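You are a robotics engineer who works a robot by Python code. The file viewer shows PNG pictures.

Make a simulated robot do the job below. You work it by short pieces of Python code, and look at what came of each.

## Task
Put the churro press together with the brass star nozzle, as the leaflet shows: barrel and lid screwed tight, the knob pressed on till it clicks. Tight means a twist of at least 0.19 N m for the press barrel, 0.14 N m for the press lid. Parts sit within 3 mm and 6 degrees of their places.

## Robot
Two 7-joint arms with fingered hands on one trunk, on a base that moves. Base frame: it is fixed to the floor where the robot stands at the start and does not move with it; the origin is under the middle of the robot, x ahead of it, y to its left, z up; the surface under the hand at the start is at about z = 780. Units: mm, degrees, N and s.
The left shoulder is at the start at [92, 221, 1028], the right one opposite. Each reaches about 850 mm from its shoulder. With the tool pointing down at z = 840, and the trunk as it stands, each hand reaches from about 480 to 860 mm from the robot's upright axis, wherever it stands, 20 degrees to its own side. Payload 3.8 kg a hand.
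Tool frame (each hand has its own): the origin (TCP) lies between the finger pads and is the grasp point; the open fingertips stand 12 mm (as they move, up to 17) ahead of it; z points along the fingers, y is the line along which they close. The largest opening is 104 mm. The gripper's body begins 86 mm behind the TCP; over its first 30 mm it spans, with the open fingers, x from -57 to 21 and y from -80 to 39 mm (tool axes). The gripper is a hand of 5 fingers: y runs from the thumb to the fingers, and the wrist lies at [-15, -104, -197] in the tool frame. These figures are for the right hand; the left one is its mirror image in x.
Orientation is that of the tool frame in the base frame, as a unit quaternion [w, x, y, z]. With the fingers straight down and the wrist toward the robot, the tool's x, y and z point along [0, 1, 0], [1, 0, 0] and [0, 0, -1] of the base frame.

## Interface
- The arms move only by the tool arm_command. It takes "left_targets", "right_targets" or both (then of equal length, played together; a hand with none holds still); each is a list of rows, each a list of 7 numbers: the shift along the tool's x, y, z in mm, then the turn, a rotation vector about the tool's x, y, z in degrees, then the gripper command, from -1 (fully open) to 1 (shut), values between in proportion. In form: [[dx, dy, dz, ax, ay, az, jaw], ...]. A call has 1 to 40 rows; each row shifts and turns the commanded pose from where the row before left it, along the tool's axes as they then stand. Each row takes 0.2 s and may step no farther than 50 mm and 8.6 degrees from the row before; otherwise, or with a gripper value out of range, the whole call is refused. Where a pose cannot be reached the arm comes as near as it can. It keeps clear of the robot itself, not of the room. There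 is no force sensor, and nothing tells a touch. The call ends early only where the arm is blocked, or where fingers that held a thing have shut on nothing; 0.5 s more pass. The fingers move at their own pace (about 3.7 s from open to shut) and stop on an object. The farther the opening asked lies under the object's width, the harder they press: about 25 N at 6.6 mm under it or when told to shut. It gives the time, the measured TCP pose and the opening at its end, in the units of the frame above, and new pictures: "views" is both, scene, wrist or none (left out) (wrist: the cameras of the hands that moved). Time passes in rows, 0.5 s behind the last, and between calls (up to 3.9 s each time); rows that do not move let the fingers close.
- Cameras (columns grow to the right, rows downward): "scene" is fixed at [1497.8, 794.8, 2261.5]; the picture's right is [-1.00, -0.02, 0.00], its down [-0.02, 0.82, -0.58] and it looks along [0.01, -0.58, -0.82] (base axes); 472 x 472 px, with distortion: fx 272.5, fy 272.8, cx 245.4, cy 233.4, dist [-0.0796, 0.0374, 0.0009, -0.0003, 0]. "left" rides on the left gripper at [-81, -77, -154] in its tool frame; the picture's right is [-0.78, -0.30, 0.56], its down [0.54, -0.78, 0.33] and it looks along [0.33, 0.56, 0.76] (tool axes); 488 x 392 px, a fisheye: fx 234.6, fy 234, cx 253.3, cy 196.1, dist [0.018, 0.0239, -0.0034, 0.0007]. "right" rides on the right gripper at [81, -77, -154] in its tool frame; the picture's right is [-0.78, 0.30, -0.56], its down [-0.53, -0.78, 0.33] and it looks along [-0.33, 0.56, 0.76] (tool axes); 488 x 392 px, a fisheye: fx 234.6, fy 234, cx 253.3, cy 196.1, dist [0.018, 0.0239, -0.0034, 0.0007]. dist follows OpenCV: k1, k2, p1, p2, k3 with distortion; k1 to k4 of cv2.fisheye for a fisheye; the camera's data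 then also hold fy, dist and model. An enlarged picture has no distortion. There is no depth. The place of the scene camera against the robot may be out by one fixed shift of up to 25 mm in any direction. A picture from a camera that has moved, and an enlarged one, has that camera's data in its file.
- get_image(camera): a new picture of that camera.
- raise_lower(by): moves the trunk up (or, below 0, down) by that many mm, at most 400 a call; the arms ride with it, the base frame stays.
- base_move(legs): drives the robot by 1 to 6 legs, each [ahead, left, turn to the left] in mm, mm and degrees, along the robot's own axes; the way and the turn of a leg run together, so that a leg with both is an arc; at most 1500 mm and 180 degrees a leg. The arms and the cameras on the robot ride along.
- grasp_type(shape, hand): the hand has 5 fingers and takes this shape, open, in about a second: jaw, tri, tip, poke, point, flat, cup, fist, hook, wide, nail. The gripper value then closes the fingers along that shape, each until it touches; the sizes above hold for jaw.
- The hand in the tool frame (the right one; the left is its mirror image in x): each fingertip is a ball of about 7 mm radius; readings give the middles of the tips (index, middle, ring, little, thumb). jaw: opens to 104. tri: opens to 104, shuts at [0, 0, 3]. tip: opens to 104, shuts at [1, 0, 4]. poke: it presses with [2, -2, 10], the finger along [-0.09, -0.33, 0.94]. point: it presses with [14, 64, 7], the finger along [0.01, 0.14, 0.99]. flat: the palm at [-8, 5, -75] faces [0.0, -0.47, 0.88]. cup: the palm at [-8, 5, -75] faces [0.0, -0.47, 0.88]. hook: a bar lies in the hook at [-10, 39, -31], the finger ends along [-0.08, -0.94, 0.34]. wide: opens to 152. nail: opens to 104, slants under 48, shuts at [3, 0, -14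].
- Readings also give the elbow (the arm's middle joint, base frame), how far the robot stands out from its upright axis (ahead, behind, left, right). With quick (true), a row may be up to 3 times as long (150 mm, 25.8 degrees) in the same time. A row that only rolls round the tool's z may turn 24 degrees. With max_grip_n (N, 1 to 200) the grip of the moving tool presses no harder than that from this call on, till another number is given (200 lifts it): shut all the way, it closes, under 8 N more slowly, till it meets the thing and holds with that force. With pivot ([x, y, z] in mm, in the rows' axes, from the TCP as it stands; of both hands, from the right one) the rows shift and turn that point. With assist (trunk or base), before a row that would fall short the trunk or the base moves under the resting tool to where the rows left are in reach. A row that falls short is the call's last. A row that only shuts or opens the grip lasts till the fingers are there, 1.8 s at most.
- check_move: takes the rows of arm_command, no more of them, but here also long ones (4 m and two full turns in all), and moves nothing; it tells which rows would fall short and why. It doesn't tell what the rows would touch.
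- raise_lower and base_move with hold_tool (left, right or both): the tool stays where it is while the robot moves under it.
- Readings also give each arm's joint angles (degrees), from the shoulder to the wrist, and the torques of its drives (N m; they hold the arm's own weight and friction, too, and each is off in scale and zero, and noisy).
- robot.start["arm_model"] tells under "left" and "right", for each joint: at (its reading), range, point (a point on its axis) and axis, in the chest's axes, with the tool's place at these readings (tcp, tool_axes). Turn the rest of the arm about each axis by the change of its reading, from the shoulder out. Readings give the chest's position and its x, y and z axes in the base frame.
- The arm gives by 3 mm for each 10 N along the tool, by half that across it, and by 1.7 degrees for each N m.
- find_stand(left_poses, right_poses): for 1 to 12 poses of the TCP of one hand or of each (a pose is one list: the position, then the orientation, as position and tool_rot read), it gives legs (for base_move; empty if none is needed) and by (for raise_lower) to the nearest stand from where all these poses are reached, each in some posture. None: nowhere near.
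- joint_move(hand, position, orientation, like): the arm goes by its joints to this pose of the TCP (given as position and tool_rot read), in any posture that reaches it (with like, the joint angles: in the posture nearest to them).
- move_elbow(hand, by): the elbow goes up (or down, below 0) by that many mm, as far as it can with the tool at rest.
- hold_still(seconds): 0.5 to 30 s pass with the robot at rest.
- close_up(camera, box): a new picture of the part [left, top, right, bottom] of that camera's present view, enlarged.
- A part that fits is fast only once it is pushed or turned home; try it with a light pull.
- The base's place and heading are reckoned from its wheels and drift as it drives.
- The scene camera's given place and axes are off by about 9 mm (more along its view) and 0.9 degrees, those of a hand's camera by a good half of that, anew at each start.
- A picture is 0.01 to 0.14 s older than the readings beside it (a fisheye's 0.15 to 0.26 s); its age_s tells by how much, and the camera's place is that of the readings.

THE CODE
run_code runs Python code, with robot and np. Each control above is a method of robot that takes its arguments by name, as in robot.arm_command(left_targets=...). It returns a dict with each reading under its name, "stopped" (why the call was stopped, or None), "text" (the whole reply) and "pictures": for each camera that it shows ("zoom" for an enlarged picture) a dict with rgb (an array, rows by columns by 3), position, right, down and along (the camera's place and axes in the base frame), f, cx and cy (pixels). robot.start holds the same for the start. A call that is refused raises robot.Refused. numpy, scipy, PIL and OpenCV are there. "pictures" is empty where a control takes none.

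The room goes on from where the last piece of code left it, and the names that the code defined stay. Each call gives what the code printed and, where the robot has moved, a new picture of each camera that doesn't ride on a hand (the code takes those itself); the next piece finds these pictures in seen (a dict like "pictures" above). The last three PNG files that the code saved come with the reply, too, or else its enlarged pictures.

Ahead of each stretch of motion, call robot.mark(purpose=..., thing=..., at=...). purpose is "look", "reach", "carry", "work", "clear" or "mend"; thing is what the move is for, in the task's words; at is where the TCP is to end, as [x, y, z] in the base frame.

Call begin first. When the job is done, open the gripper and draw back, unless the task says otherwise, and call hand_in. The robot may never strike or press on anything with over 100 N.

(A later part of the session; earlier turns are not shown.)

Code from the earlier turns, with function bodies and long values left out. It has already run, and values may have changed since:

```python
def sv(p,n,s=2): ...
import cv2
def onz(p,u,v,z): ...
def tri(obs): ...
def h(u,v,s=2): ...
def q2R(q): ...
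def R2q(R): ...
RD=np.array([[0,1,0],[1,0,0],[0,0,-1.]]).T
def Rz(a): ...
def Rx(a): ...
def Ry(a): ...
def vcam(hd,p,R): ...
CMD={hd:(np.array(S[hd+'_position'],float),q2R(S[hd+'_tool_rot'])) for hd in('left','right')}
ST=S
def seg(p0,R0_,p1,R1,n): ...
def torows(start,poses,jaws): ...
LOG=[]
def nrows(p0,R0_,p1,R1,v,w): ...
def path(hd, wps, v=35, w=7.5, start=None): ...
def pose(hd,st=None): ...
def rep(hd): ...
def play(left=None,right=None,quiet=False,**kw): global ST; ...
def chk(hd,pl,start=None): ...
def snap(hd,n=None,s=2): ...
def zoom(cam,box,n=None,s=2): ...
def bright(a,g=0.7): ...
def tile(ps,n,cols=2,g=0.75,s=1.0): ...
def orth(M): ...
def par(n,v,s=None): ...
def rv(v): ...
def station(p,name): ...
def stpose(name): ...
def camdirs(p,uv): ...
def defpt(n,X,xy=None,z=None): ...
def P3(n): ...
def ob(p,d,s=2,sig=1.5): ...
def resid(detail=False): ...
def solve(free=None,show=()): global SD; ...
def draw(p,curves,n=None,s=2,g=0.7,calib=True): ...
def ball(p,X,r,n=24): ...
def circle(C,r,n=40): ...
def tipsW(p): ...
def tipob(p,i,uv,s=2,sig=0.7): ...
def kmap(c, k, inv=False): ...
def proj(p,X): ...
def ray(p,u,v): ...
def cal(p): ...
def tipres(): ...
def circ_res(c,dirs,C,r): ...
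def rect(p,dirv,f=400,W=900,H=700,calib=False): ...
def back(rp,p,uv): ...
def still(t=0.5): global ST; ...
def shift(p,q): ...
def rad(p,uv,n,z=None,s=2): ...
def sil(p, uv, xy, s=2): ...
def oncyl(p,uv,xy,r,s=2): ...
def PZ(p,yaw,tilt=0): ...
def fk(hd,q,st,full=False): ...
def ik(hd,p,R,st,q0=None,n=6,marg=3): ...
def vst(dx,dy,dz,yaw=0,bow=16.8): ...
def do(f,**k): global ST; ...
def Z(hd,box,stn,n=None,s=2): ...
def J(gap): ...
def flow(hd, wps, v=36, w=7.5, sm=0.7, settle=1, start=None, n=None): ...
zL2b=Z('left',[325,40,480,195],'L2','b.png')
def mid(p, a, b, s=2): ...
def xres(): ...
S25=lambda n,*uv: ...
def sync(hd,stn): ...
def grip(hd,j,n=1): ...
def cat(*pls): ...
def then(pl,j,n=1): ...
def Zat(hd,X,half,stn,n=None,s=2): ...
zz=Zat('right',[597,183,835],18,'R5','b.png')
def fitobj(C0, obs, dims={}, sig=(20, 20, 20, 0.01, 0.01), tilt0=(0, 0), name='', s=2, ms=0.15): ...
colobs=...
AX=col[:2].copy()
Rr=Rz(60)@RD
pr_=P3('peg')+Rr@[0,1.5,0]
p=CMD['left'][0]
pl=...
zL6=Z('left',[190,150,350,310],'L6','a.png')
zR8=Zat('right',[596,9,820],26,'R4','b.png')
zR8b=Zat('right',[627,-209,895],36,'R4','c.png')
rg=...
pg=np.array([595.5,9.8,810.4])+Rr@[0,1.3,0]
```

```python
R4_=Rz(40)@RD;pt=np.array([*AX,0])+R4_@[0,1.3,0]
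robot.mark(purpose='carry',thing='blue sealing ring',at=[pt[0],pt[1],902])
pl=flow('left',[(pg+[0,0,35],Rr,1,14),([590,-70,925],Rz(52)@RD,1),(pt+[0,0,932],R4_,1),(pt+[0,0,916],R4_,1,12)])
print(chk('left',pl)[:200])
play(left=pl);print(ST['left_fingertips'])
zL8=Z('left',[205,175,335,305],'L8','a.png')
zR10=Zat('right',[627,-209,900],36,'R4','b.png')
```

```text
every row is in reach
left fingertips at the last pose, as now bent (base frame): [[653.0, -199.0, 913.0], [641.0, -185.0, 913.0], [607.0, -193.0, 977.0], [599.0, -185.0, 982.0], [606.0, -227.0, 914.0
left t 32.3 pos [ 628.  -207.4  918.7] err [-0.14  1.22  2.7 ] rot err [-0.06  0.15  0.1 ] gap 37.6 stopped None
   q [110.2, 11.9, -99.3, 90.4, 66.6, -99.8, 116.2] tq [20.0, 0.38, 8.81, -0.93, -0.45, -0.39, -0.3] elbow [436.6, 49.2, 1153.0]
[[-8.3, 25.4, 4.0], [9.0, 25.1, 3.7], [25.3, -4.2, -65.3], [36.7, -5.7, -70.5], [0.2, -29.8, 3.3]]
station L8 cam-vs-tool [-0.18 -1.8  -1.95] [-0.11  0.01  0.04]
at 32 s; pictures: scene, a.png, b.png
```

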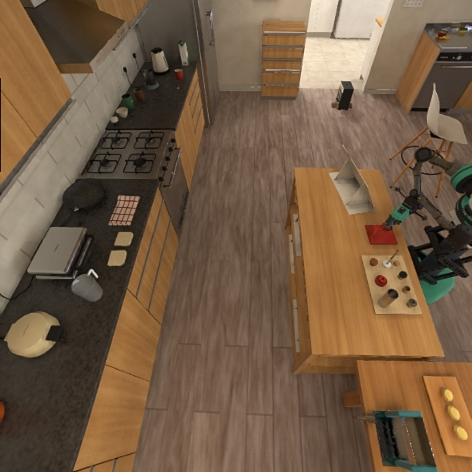

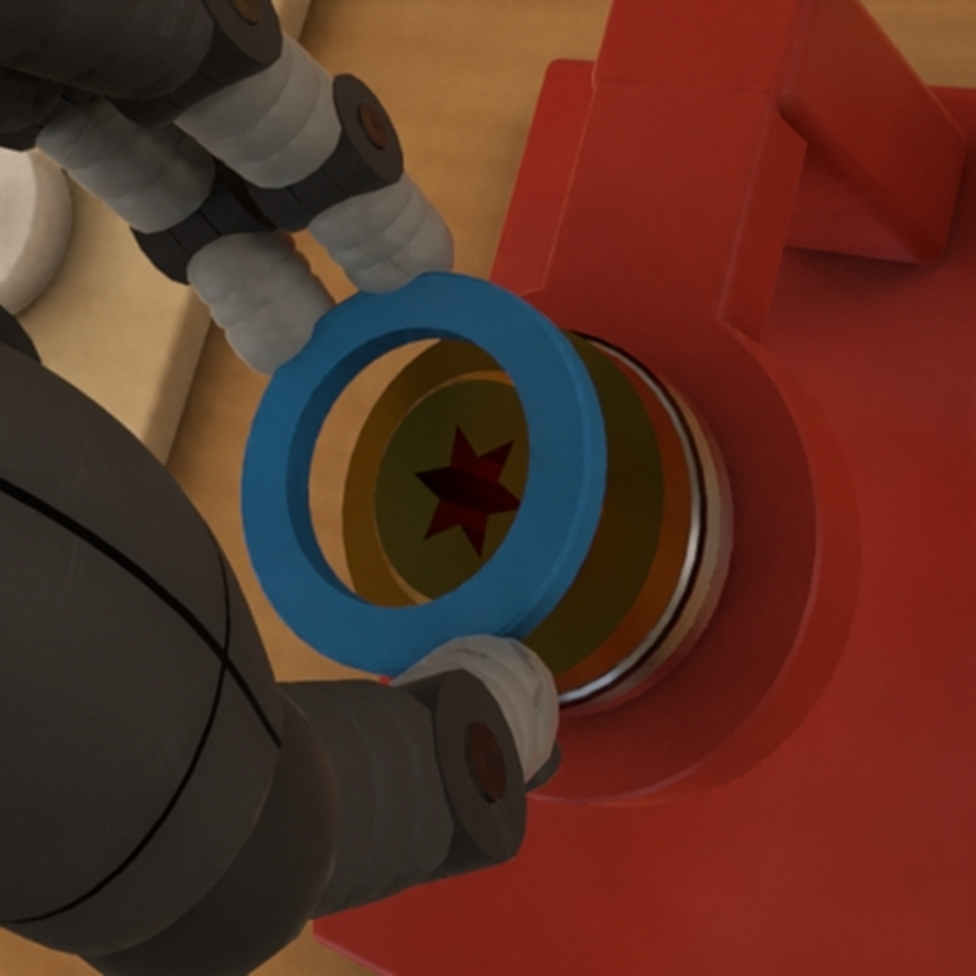

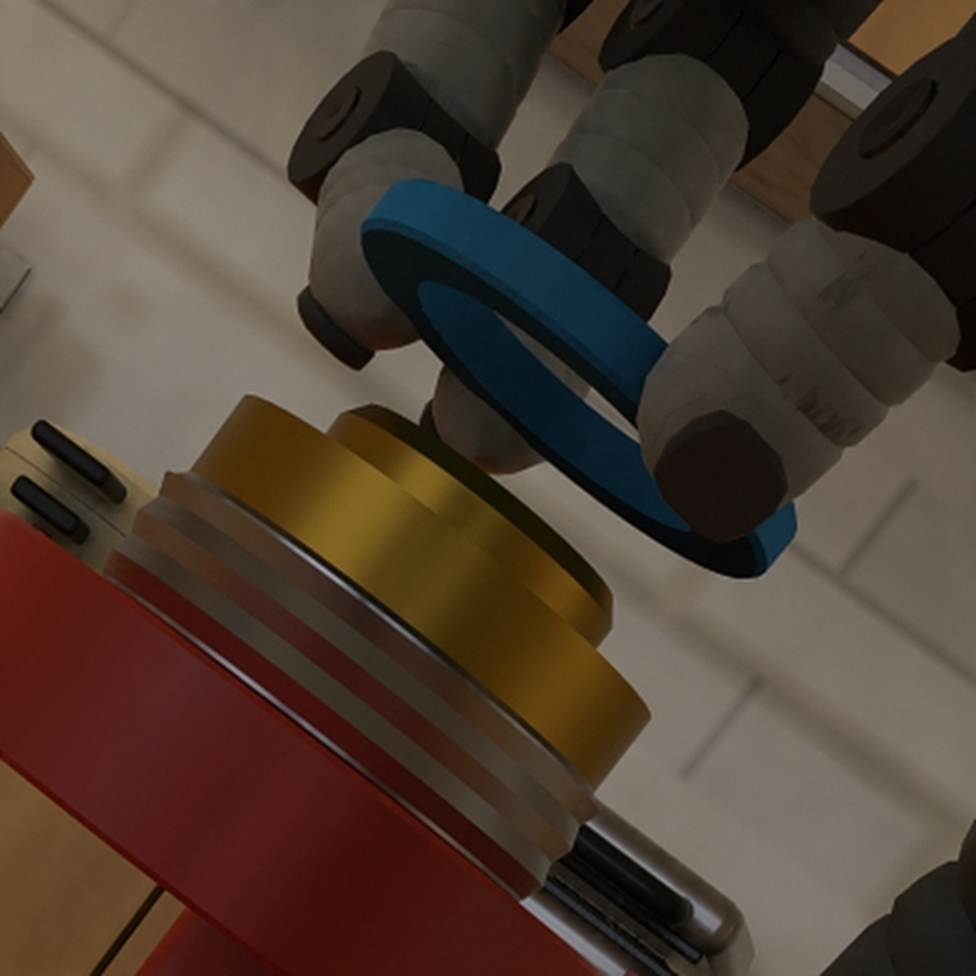

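```python
nz=fitobj([*AX,888],[(zL8,14,0,[(469,490.5)]),(zL8,8,'rf',[(343,520),(353,450),(385,390),(432,346),(600,352),(645,410),(664,490),(645,580),(600,645),(562,674)]),
 (zR10,None,'rf',[(228,418),(200,457),(638,735),(605,775)]),(zR10,8,'rf',[(250,394),(300,416),(580,632),(635,690)])],dict(rf=(22.2,.3)),name='nozzle')
rg=fitobj([*AX,912],[(zL8,'t','ri',[(287,490),(305,405),(355,347),(420,326),(480,345),(518,398),(529,460),(508,535),(460,586),(395,607),(335,590),(298,543)]),
 (zL8,0,'ri',[(309,470),(330,405),(385,354),(440,339),(320,550)]),
 (zR10,0,'ri',[(418,290),(435,281),(495,312),(560,360),(630,422),(450,350),(530,432),(620,495),(680,528)])],dict(ri=(15.6,.3),t=(5,.3)),sig=(20,20,20,4,4),name='ring')
print(nz[:2]-rg[:2],stpose('L8')[0])
col2=fitobj([*AX,888],colobs[1:3]+[(zL8,'dr','rr',[(770,378),(803,445),(816,540),(798,640),(745,730),(675,780),(590,803)])],dict(ro=(24.7,.1),rr=(33.7,.1),dr=(-12,.05)),name='collar')
```

```text
nozzle C [ 627.98 -208.96  888.02] +- [0.08 0.06 0.08] tilt [-0.  0.] +- [0.01 0.01] {'rf': 22.27} rms [0.07, 0.09, 0.15, 0.06]
ring C [ 628.47 -208.48  911.74] +- [0.06 0.09 0.06] tilt [1.49 1.96] +- [0.32 0.25] {'ri': 15.75, 't': 4.81} rms [0.09, 0.12, 0.11]
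[-0.49 -0.49] [ 627.91 -208.3   917.73]
collar C [ 627.44 -208.96  888.13] +- [0.12 0.08 0.08] tilt [-0.  0.] +- [0.01 0.01] {'ro': 24.7, 'rr': 33.58, 'dr': -11.98} rms [0.26, 0.5, 0.19]
at 32 s; pictures: none, as the robot has not moved
```

```python
def objmove(hd,x,target,lev=1.0,yaw=0):
    # tool pose that takes the held thing (fit x) level to target
    p,R=CMD[hd];Q=Rz(yaw)@rv([-x[3]*lev,-x[4]*lev,0])
    return np.array(target,float)+Q@(p-x[:3]),Q@R
sync('left','L8')
p1,R1_=objmove('left',rg,[*nz[:2],905],.85);p2=p1+[0,0,-9.4]
robot.mark(purpose='carry',thing='blue sealing ring',at=list(p2))
play(left=flow('left',[(p1,R1_,1,5),(p2,R1_,1,4)],sm=.5))
zL9=Z('left',[205,175,335,305],'L9','a.png')
zR11=Zat('right',[627,-209,900],36,'R4','b.png')
```

```text
left t 33.5 pos [ 627.  -208.4  902. ] err [-0.24  0.25  0.44] rot err [-0.26 -0.12 -0.02] gap 37.6 stopped None
   q [108.6, 13.1, -100.2, 92.9, 63.8, -97.8, 119.4] tq [19.17, 0.3, 8.19, -0.1, -0.39, -0.23, -0.16] elbow [434.9, 51.7, 1144.6]
station L9 cam-vs-tool [ 1.47 -1.08 -0.26] [-0.06 -0.12 -0.03]
at 34 s; pictures: scene, a.png, b.png
```

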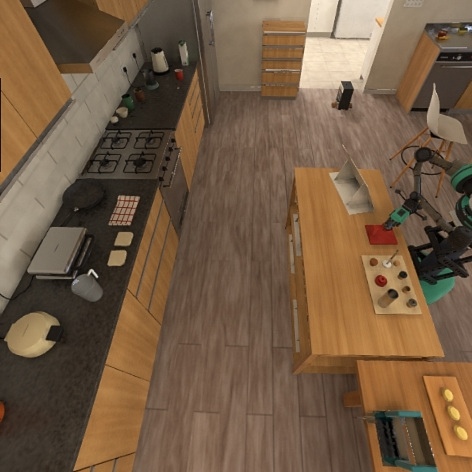

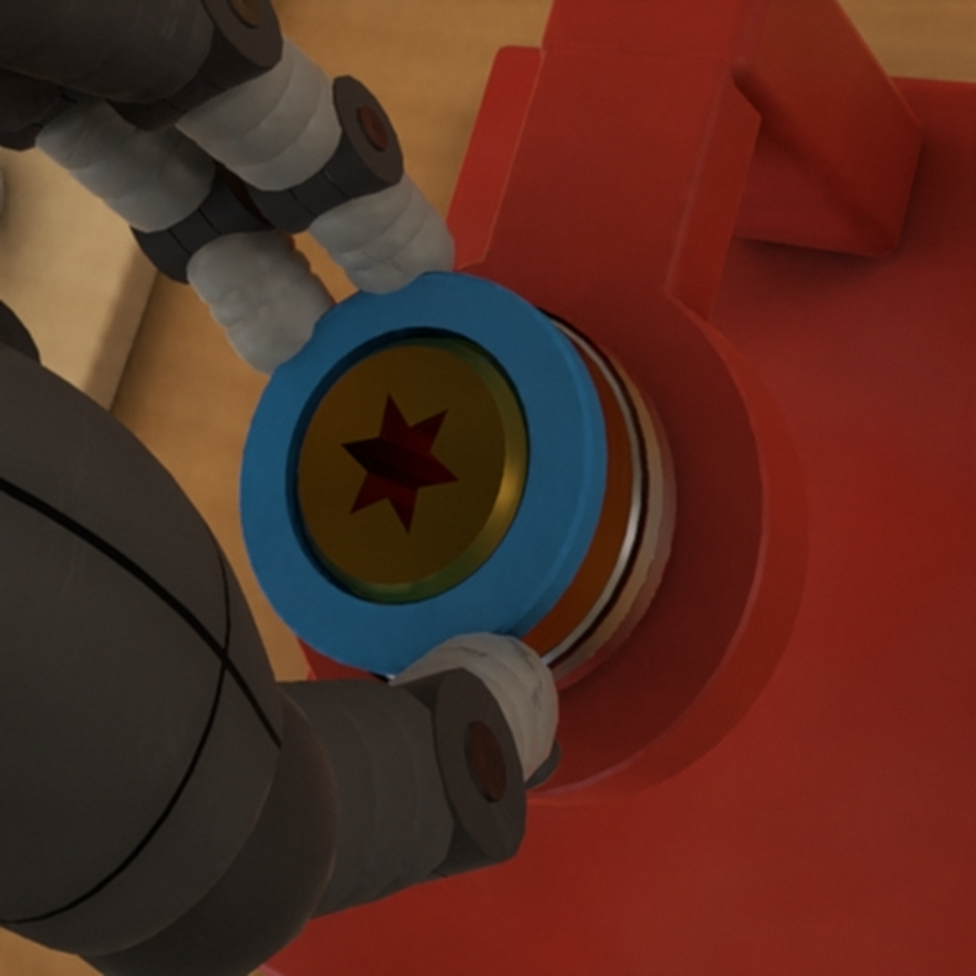

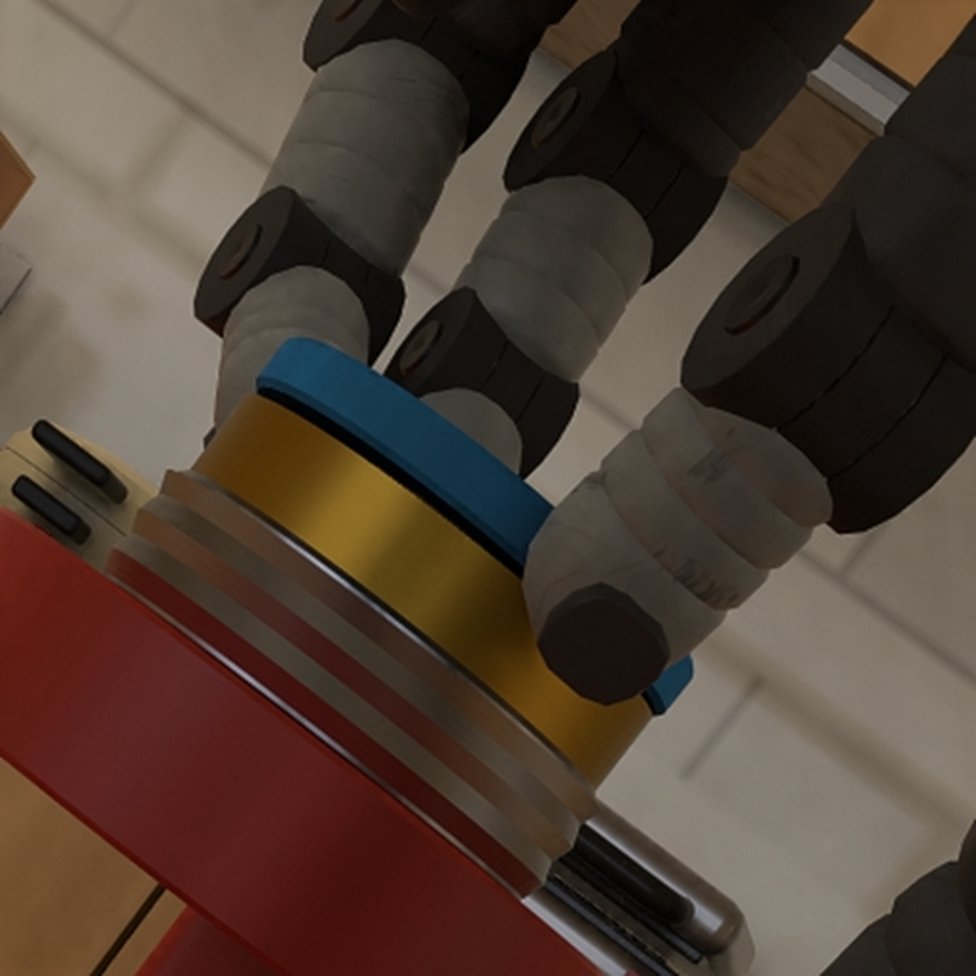

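```python
o,d=ray(cal(zz),*h(765,405));X=o+d*(183.9+27-o[1])/d[1];p,R=stpose('L3');print('ring PIP in tool',R.T@(X-p))
p,R=CMD['left'];p=p+[0,0,-.7]
robot.mark(purpose='clear',thing='blue sealing ring',at=list(p+[0,0,35]))
play(left=([(p,R)]*2,[1,J(62)]),quiet=True);print(ST['left_finger_gap'])
Rb=Rz(20)@RD;pb=P3('barreltop')+Rb@[0,2,0]
pl=flow('left',[(p+[0,0,40],R,J(80),18),([680,-70,1005],Rb,J(80)),([720,120,1005],Rb,J(80)),(pb+[0,0,50],Rb,J(80)),(pb+[0,0,22],Rb,J(80),16)],v=42)
pr0,Rr0=CMD['right']
pr=flow('right',[(pr0+[0,0,-14.5],Rr0,-1)],v=3)
pr=cat(grip('right',-1,6),pr)
print(chk('left',pl)[:200]);print(chk('right',pr)[:200]);print(ST['right_position'],ST['right_joint torques'])
robot.mark(purpose='reach',thing='press barrel',at=list(pb+[0,0,-15]))
play(left=pl,right=pr);print(ST['left_fingertips'],ST['right_fingertips'])
zL10=Z('left',[190,160,340,310],'L10','a.png')
zR12=Zat('right',[627,-209,890],42,'R12','b.png')
R12=snap('right','c.png');station(R12,'R12')
```

```text
ring PIP in tool [ 27.62  24.76 -35.36]
61.4
every row is in reach
left fingertips at the last pose, as now bent (base frame): [[788.0, 263.0, 944.0], [782.0, 280.0, 944.0], [734.0, 279.0, 1003.0], [729.0, 289.0, 1010.0], [712.0, 245.0, 945.0]]
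right hand would fall short: row 12 (row 12: joint 1, 2 at its end (1 is at the shoulder); short by 4.0 mm and 0.0 degrees; another posture of the arm reaches the last pose; with assist the robot look
[561.0, -266.4, 814.6] [11.96, 1.24, 5.17, 0.91, -0.61, -0.66, 0.06]
left t 38.3 pos [ 722.1  125.5 1001. ] err [ -27.01 -132.36   52.54] rot err [-0.04 -0.25 -0.05] gap 79.2 stopped None
   q [116.6, 57.4, -97.0, 88.4, 69.4, -73.2, 53.3] tq [19.25, -2.92, 9.68, -0.12, -0.37, 0.6, -0.16] elbow [323.3, 245.0, 1154.0]
right t 38.3 pos [ 559.8 -267.1  805.8] err [-2.2 -1.1  5.3] rot err [0.04 0.19 0.19] gap 0.0 stopped None
   q [-66.4, 146.5, 25.6, 126.9, -38.8, -73.3, 140.3] tq [12.26, 1.61, 4.92, 0.67, -0.59, -0.61, 0.06] elbow [399.1, -576.8, 1140.3]
[[-9.0, 47.5, 3.7], [9.0, 47.4, 4.3], [25.3, -7.5, -54.6], [36.1, -7.8, -61.9], [0.3, -47.1, 3.2]] [[2.3, -0.5, 3.4], [-9.1, -3.1, -46.2], [-25.4, -7.6, -55.4], [-38.1, -9.0, -62.2], [5.3, -2.9, -40.9]]
station L10 cam-vs-tool [ 1.89 -0.54  1.58] [-0.15 -0.03 -0.05]
station R12 cam-vs-tool [ 1.43 -0.06 -0.83] [-0.05  0.04 -0.01]
at 38 s; pictures: scene, a.png, b.png, c.png
```

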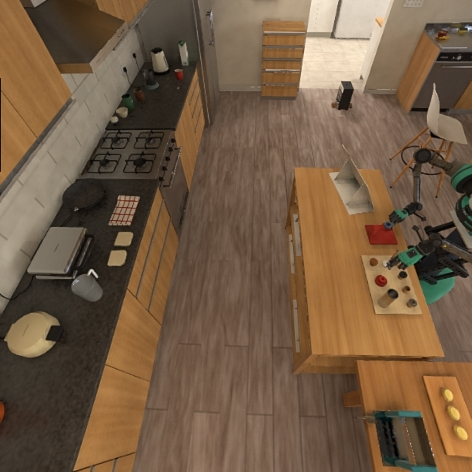

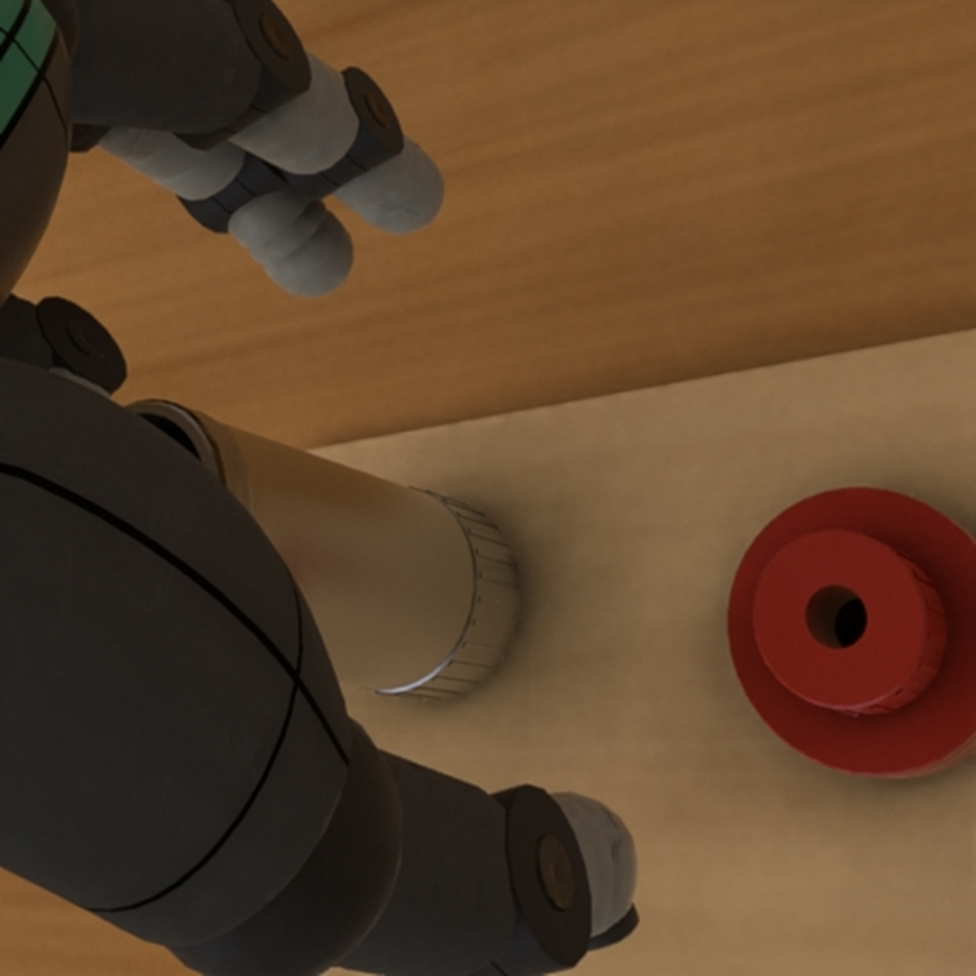

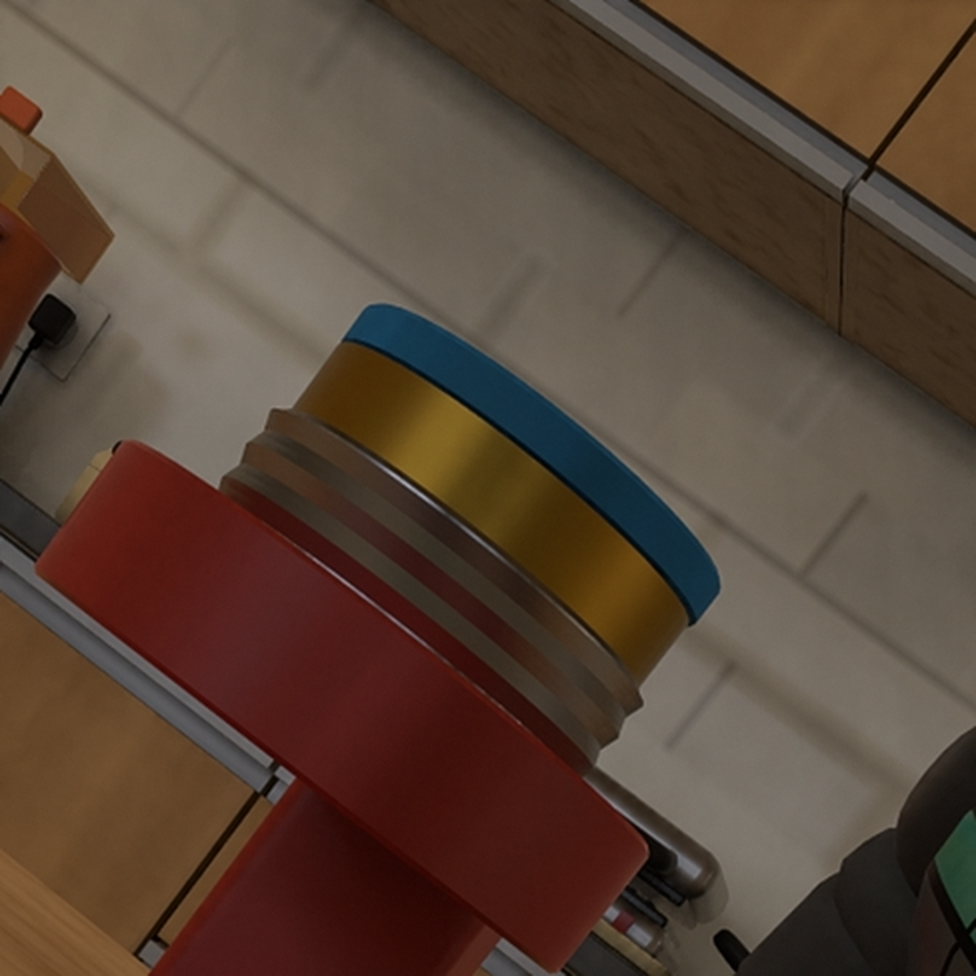

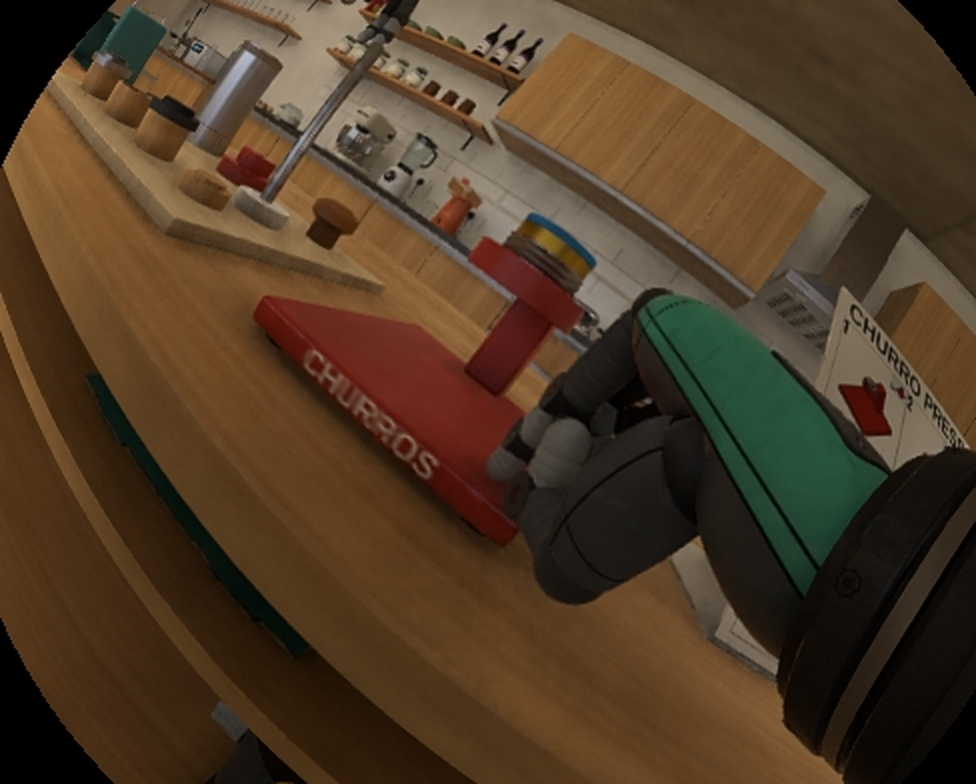

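```python
print(ST['text'][-600:]);print(ST['text'][:300])
robot.mark(purpose='reach',thing='press stand',at=[562,-266,801])
do(robot.move_elbow,hand='right',by=-90);print(ST['text'])
q=snap('right');station(q,'R13');q=snap('left');station(q,'L11')
sync('right','R13');sync('left','L11')
pl=flow('left',[(pb+[0,0,55],Rb,J(80)),(pb+[0,0,22],Rb,J(80),16)],v=42)
pr=flow('right',[([561.5,-266,800.5],CMD['right'][1],-1)],v=2)
print(chk('left',pl)[:200]);print(chk('right',pr)[:200])
```

```text
0.67, -0.59, -0.61, 0.06]
right_elbow: [399.1, -576.8, 1140.3]
right hand out of reach, approached as far as the arm can: row 12 (row 12: joint 1, 2 at its end (1 is at the shoulder); short by 4.0 mm and 0.0 degrees)
left joints allow a turn about the tool's z of: [100.0, -100.0]
right joints allow a turn about the tool's z of: [0.0, -100.0]
trunk travel left (down, up): [-191.0, 265.0]
robot x, y, heading: [89.2, -205.9, 0.4]
stands out: [705.0, 384.0, 519.0, 445.0]
chest position: [109.5, -206.3, 1115.6]
chest axes: [[0.9829, 0.005, -0.1841], [-0.005, 1.0, 0.0004], [0.1841, 0.0006, 0.9829]]
time_s: 38.3
left_position: [722.1, 125.5, 1001.0]
left_tool_rot: [0.002, 0.574, 0.819, 0.001]
left_finger_gap: 79.2
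left_shape: tri
left_fingertips: [[-9.0, 47.5, 3.7], [9.0, 47.4, 4.3], [25.3, -7.5, -54.6], [36.1, -7.8, -61.9], [0.3, -47.1, 3.2]]
left_joint angles: [116.6, 57.4, -97.0, 88.4, 69.4,
time_s: 38.8
left_position: [722.1, 125.5, 1000.9]
left_tool_rot: [0.004, 0.573, 0.819, 0.001]
left_finger_gap: 79.2
left_shape: tri
left_fingertips: [[-9.0, 47.5, 3.7], [9.0, 47.4, 4.3], [25.3, -7.5, -54.6], [36.1, -7.8, -61.9], [0.3, -47.1, 3.2]]
left_joint angles: [116.6, 57.4, -97.0, 88.4, 69.3, -73.2, 53.4]
left_joint torques: [19.25, -2.73, 9.88, -0.53, -0.34, 0.68, -0.2]
left_elbow: [323.3, 245.0, 1154.0]
right_position: [559.8, -266.7, 805.8]
right_tool_rot: [0.191, 0.477, 0.796, 0.32]
right_finger_gap: 0.0
right_shape: poke
right_fingertips: [[2.3, -0.5, 3.4], [-9.1, -3.1, -46.2], [-25.4, -7.6, -55.4], [-38.1, -9.0, -62.2], [5.3, -2.9, -40.9]]
right_joint angles: [-66.4, 146.5, 25.6, 126.9, -38.8, -73.3, 140.3]
right_joint torques: [12.52, 1.47, 5.02, 0.99, -0.58, -0.66, 0.08]
right_elbow: [399.1, -576.8, 1140.3]
right hand out of reach, approached as far as the arm can: row 1
trunk travel left (down, up): [-191.0, 265.0]
robot x, y, heading: [89.2, -205.9, 0.4]
stands out: [705.0, 384.0, 519.0, 445.0]
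chest position: [109.5, -206.0, 1115.6]
chest axes: [[0.9829, 0.0049, -0.1842], [-0.005, 1.0, 0.0001], [0.1842, 0.0009, 0.9829]]
station R13 cam-vs-tool [ 1.42 -0.13 -0.86] [ 0.02 -0.01  0.03]
station L11 cam-vs-tool [ 1.91 -0.59  1.59] [ 0.03  0.13 -0.12]
every row is in reach
left fingertips at the last pose, as now bent (base frame): [[794.0, 266.0, 945.0], [788.0, 282.0, 945.0], [732.0, 279.0, 1004.0], [727.0, 289.0, 1011.0], [702.0, 241.0, 946.0]]
right hand would fall short: row 3 (row 3: joint 1, 2 at its end (1 is at the shoulder); short by 4.0 mm and 0.0 degrees; another posture of the arm reaches the last pose; with assist the robot looks
at 39 s; pictures: scene
```

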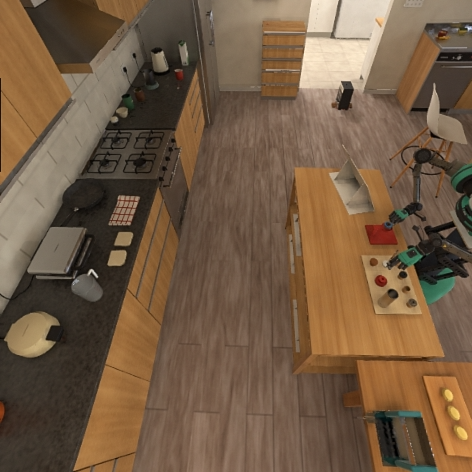

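```python
im=R12['rgb'].copy()
for (x,y,yaw,tilt,c) in [(575,-266,28,44,(255,0,0)),(562,-266,28,41,(0,255,0)),(565,-266,34,44,(0,128,255)),(572,-264,33,43,(255,255,0))]:
    R=Rz(yaw)@Ry(-tilt)@RD
    pr=flow('right',[([x,y,807],R,-1,10),([x,y,790],R,-1)],v=2,sm=.01,settle=0)
    print(x,y,yaw,tilt,len(pr[0]),chk('right',pr)[:130].split('\n')[0],ik('right',np.array([x,y,798.]),R,ST,n=1,marg=.6))
    vc=vcam('right',[x,y,803],R)
    for z,r in ((876,34),(1011,28),(1071,6),(1090,22)):
        cv2.polylines(im,[proj(vc,circle([*AX,z],r)).round().astype(np.int32)],True,c,1)
sv({'rgb':im},'a.png')
q=Z('right',[225,205,285,265],'R13','b.png')
```

```text
575 -266 28 44 10 right hand would fall short: row 4, 7, 9 (row 4: joint 1, 2 at its end (1 is at the shoulder); short by 3.0 mm and 0.0 degrees; an (np.float64(7.390084430947532), array([-65.4 , 146.4 ,  25.58, 124.44, -38.79, -69.39, 142.19]))
562 -266 28 41 9 right hand would fall short: row 8 (row 8: joint 1, 2 at its end (1 is at the shoulder); short by 4.0 mm and 0.0 degrees; another  (np.float64(1.91235785570764), array([-65.4 , 146.4 ,  26.01, 126.79, -35.99, -69.79, 139.69]))
565 -266 34 44 10 every row is in reach (np.float64(0.14076151631801512), array([-65.4 , 146.24,  23.04, 123.46, -46.34, -67.94, 145.37]))
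572 -264 33 43 10 every row is in reach (np.float64(0.035528204718829684), array([-65.35, 146.4 ,  24.45, 122.98, -43.72, -66.57, 144.45]))
at 39 s; pictures: scene, a.png, b.png
```

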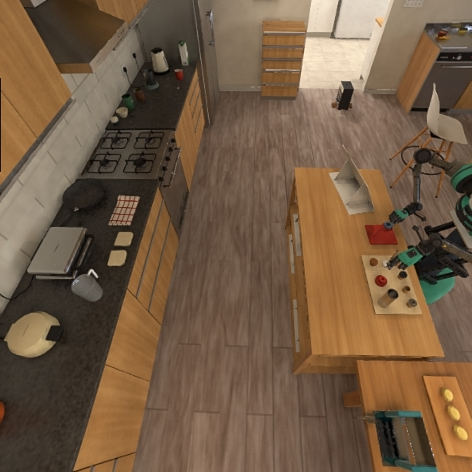

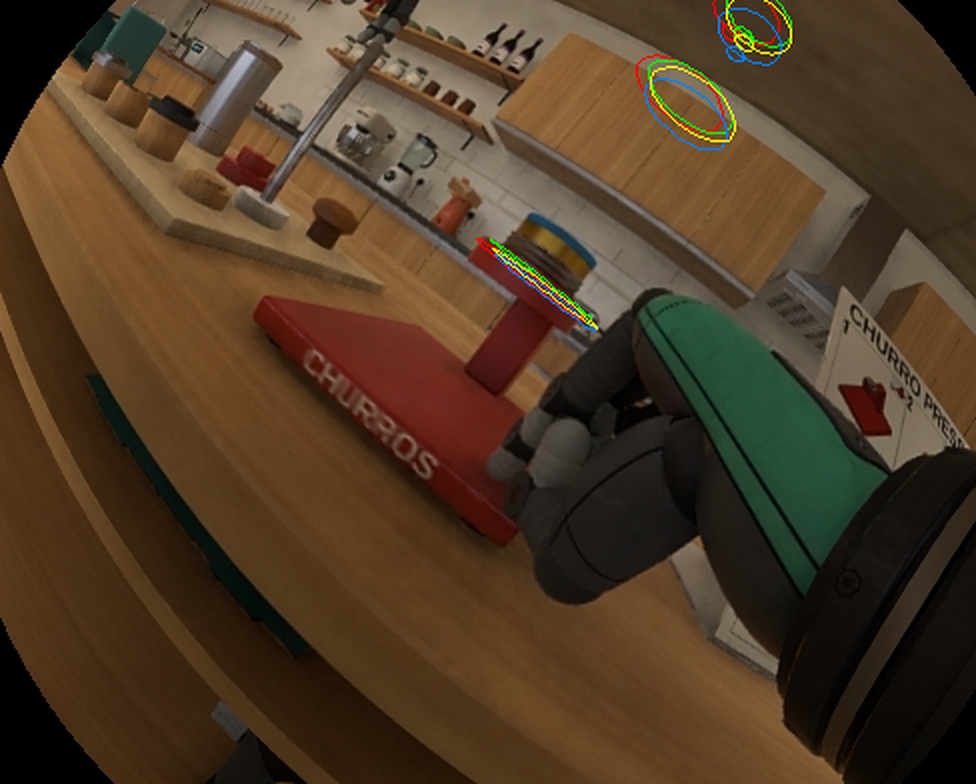

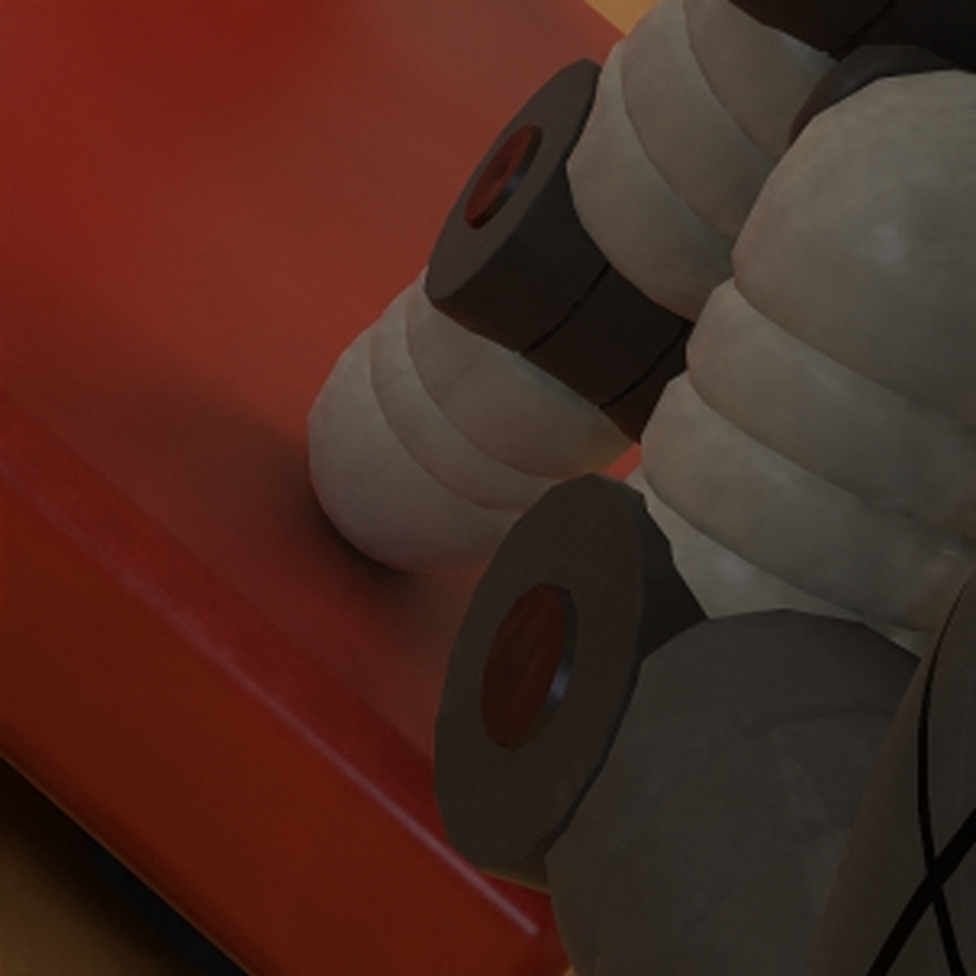

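```python
def ok(hd,pl):
    t=chk(hd,pl)
    if not t.startswith('every row is in reach'): raise RuntimeError(t)
    return pl
RH=Rz(36)@Ry(-44)@RD
pr=ok('right',flow('right',[([566,-262,808.5],RH,-1,8),([566,-262,800],RH,-1,2.5)],w=4,sm=.4))
robot.mark(purpose='reach',thing='press barrel',at=list(pb+[0,0,-15]))
play(left=ok('left',pl),right=pr);print(ST['left_fingertips'],ST['right_fingertips'])
zL12=Z('left',[180,160,340,320],'L12','a.png')
zR14=Zat('right',[627,-209,885],44,'R14','b.png')
R14=snap('right','c.png');station(R14,'R14')
```

```text
left t 40.9 pos [745.8 258.7 948.3] err [-3.31  0.84 -0.16] rot err [-0.06  0.32  0.11] gap 79.2 stopped None
   q [108.5, 60.3, -95.8, 68.9, 74.3, -60.5, 32.8] tq [19.2, -1.07, 9.11, 0.28, -0.16, 0.85, -0.24] elbow [316.4, 254.9, 1126.8]
right t 40.9 pos [ 565.5 -261.6  803.8] err [-0.5  0.4  3.8] rot err [-0.04  0.01 -0.3 ] gap 0.0 stopped None
   q [-66.1, 143.7, 25.2, 123.3, -48.4, -64.3, 144.2] tq [9.82, 1.84, 3.43, 0.04, 0.07, 0.18, -0.02] elbow [394.1, -587.7, 1141.7]
[[-9.0, 47.5, 3.7], [9.0, 47.4, 4.3], [25.3, -7.5, -54.6], [36.1, -7.8, -61.9], [0.3, -47.1, 3.2]] [[1.5, 1.8, 3.2], [-9.1, -3.1, -46.2], [-25.4, -7.6, -55.4], [-38.1, -9.0, -62.2], [5.3, -2.9, -40.9]]
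station L12 cam-vs-tool [ 1.29 -1.78  0.11] [ 0.03 -0.13 -0.2 ]
station R14 cam-vs-tool [ 0.19  1.63 -2.6 ] [0.11 0.03 0.12]
at 41 s; pictures: scene, a.png, b.png, c.png
```

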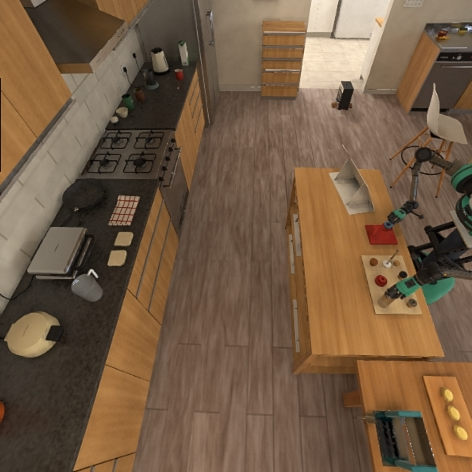

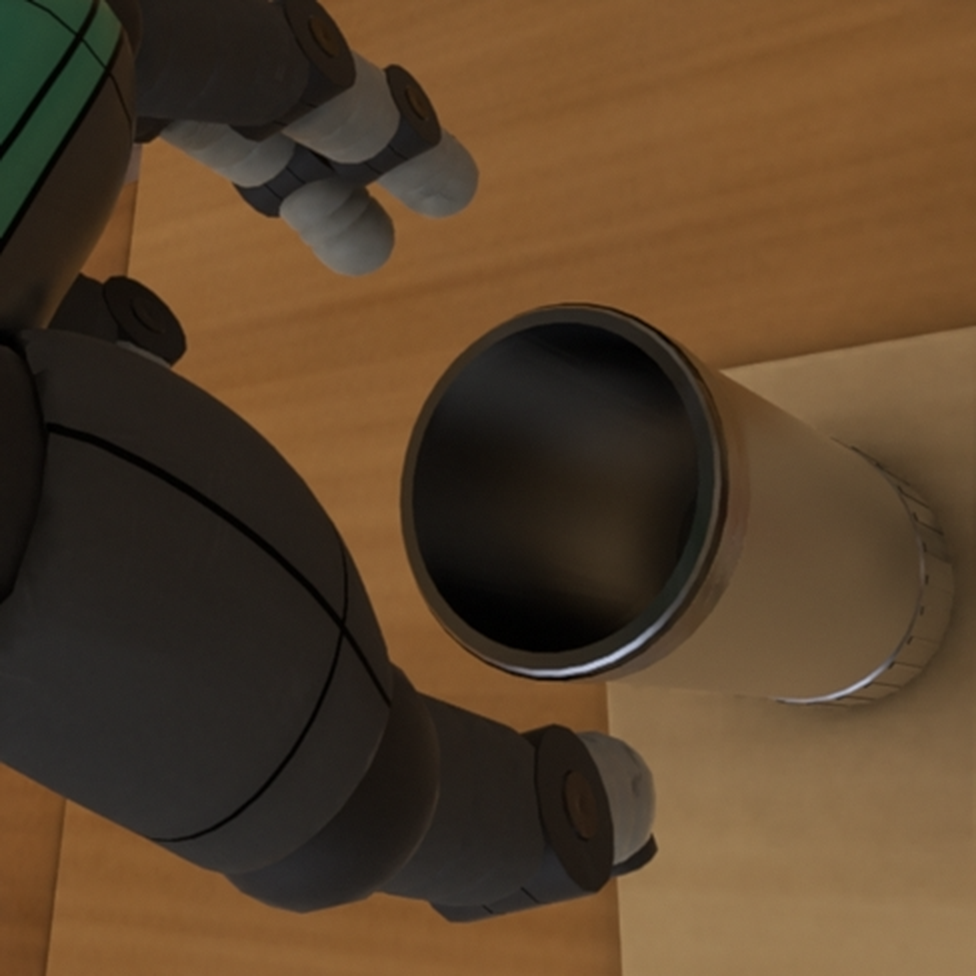

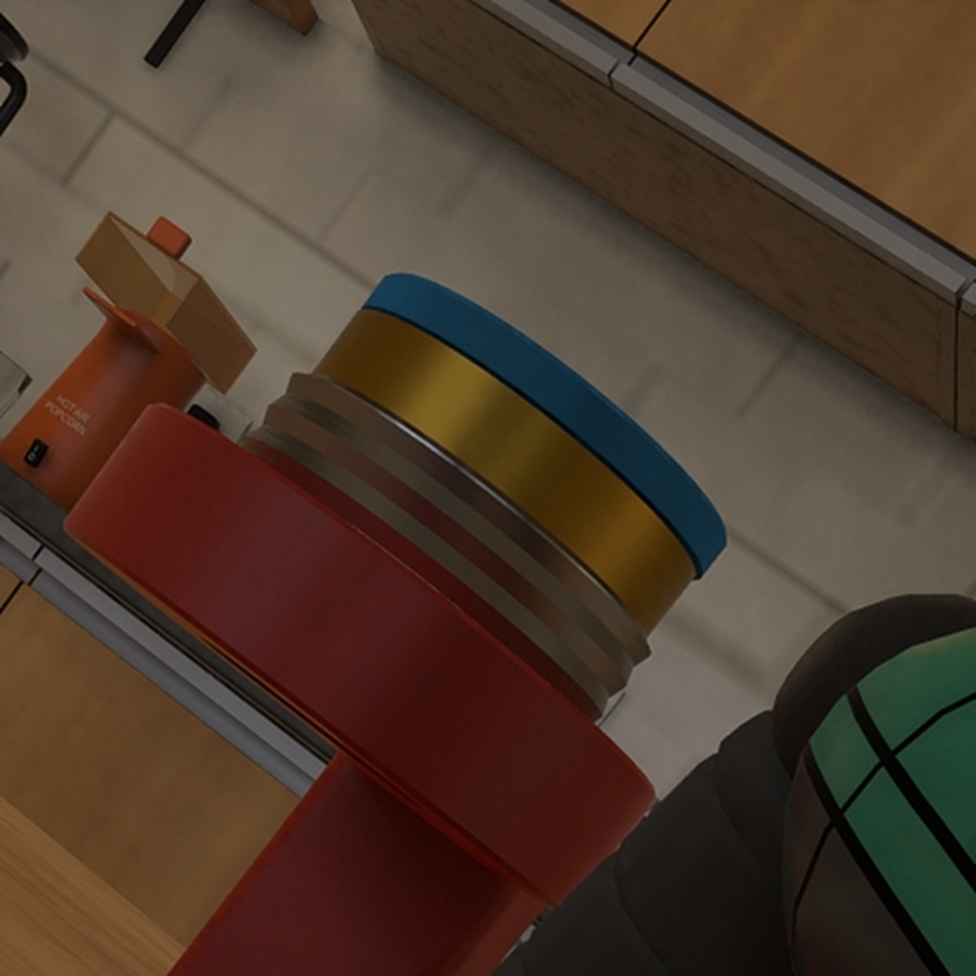

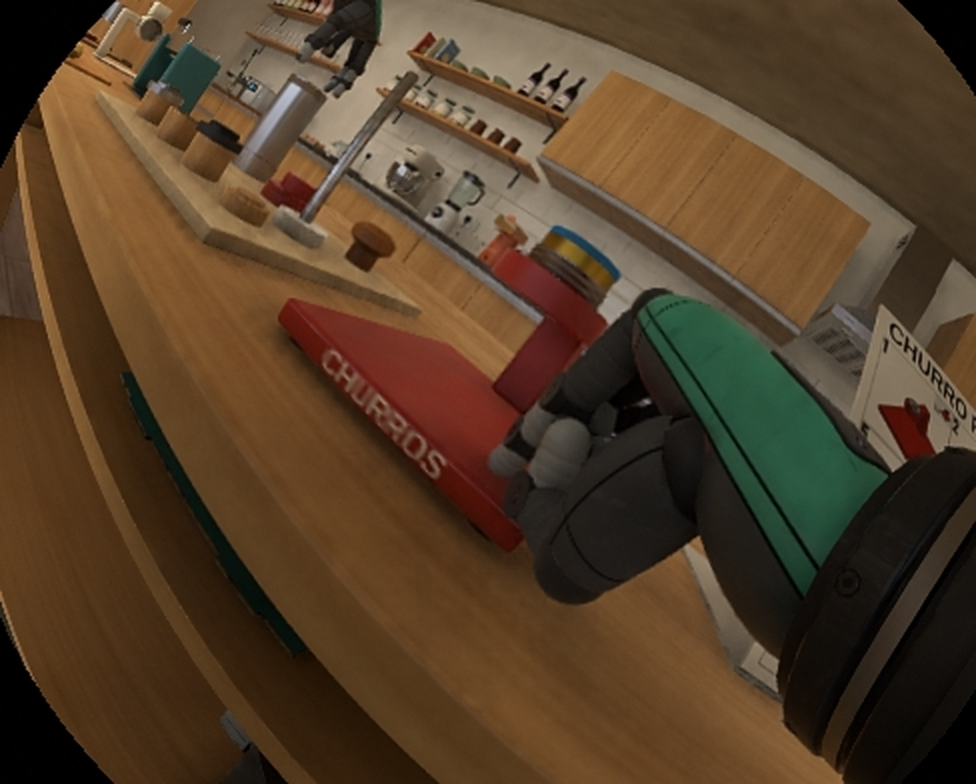

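```python
def wrench(hd,st,st0):
    a,B,P,A=fk(hd,st[hd+'_joint angles'],st,True)
    Jt=np.cross(A,a-P)/1000;dt=np.array(st[hd+'_joint torques'])-st0[hd+'_joint torques'];w=1/np.array([.6,.6,.4,.4,.12,.12,.06])
    return -np.linalg.lstsq(Jt*w[:,None],dt*w,rcond=None)[0]
RFREE=LOG[-2];print('right force',wrench('right',ST,RFREE))
br=fitobj(P3('barreltop'),[(zL12,0,'ri',[(412,500),(430,418),(490,347),(578,322),(650,357),(690,420),(699,475),(680,556),(625,626),(540,652),(470,627),(425,563)]),
 (zL12,None,'ro',[(745,387),(815,428),(660,687),(750,696)])],dict(ri=(25.3,.5),ro=(28.5,.5)),sig=(20,20,.7,.01,.01),name='barrel')
print(stpose('L12')[0])
def refit_right(p,edges_rr,top_pts,extra=()):
    pass
print('collar in R14',[sil(zR14,u,AX) for u in [(130,430),(80,497),(640,820),(590,870),(345,328),(322,362),(685,590),(655,625),(385,274),(726,538),(360,307),(697,578)]])
```

```text
right force [-2.55 -1.43  6.55]
barrel C [746.99 258.24 926.46] +- [0.16 0.38 0.67] tilt [0. 0.] +- [0.01 0.01] {'ri': 25.27, 'ro': 28.48} rms [0.1, 0.11]
[746.45 257.81 948.35]
collar in R14 [(34.1, 871.7), (34.2, 863.2), (33.6, 872.4), (32.8, 865.2), (22.5, 893.4), (22.3, 889.3), (22.3, 893.9), (22.1, 889.2), (22.5, 900.0), (22.3, 900.5), (22.6, 896.0), (22.5, 895.5)]
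at 41 s; pictures: none, as the robot has not moved
```

```python
sync('left','L12')
pg=np.array([br[0],br[1],909.5])+Rb@[0,2.5,0]
robot.mark(purpose='reach',thing='press barrel',at=list(pg))
play(left=ok('left',then(flow('left',[(pg+[0,0,22],Rb,J(72)),(pg,Rb,J(70))],v=16),1,2)),max_grip_n=14)
print(ST['left_fingertips'])
zL13=Z('left',[190,150,350,310],'L13','a.png')
q=Zat('right',[747,258,870],36,'R14','b.png')
```

```text
left t 44.2 pos [749.2 259.9 908. ] err [-0.14  0.81 -1.5 ] rot err [-0.07 -0.09 -0.05] gap 45.9 stopped None
   q [104.1, 60.2, -96.1, 68.5, 72.9, -55.7, 34.4] tq [19.5, -0.1, 8.88, 0.74, -0.18, 0.77, -0.23] elbow [315.8, 252.6, 1116.0]
[[-9.1, 26.7, 4.5], [8.5, 26.3, 3.5], [25.0, -7.5, -62.2], [36.9, -8.5, -66.7], [-0.6, -36.7, 3.0]]
station L13 cam-vs-tool [ 1.69 -0.17  0.78] [ 0.03 -0.08  0.01]
at 44 s; pictures: scene, a.png, b.png
```

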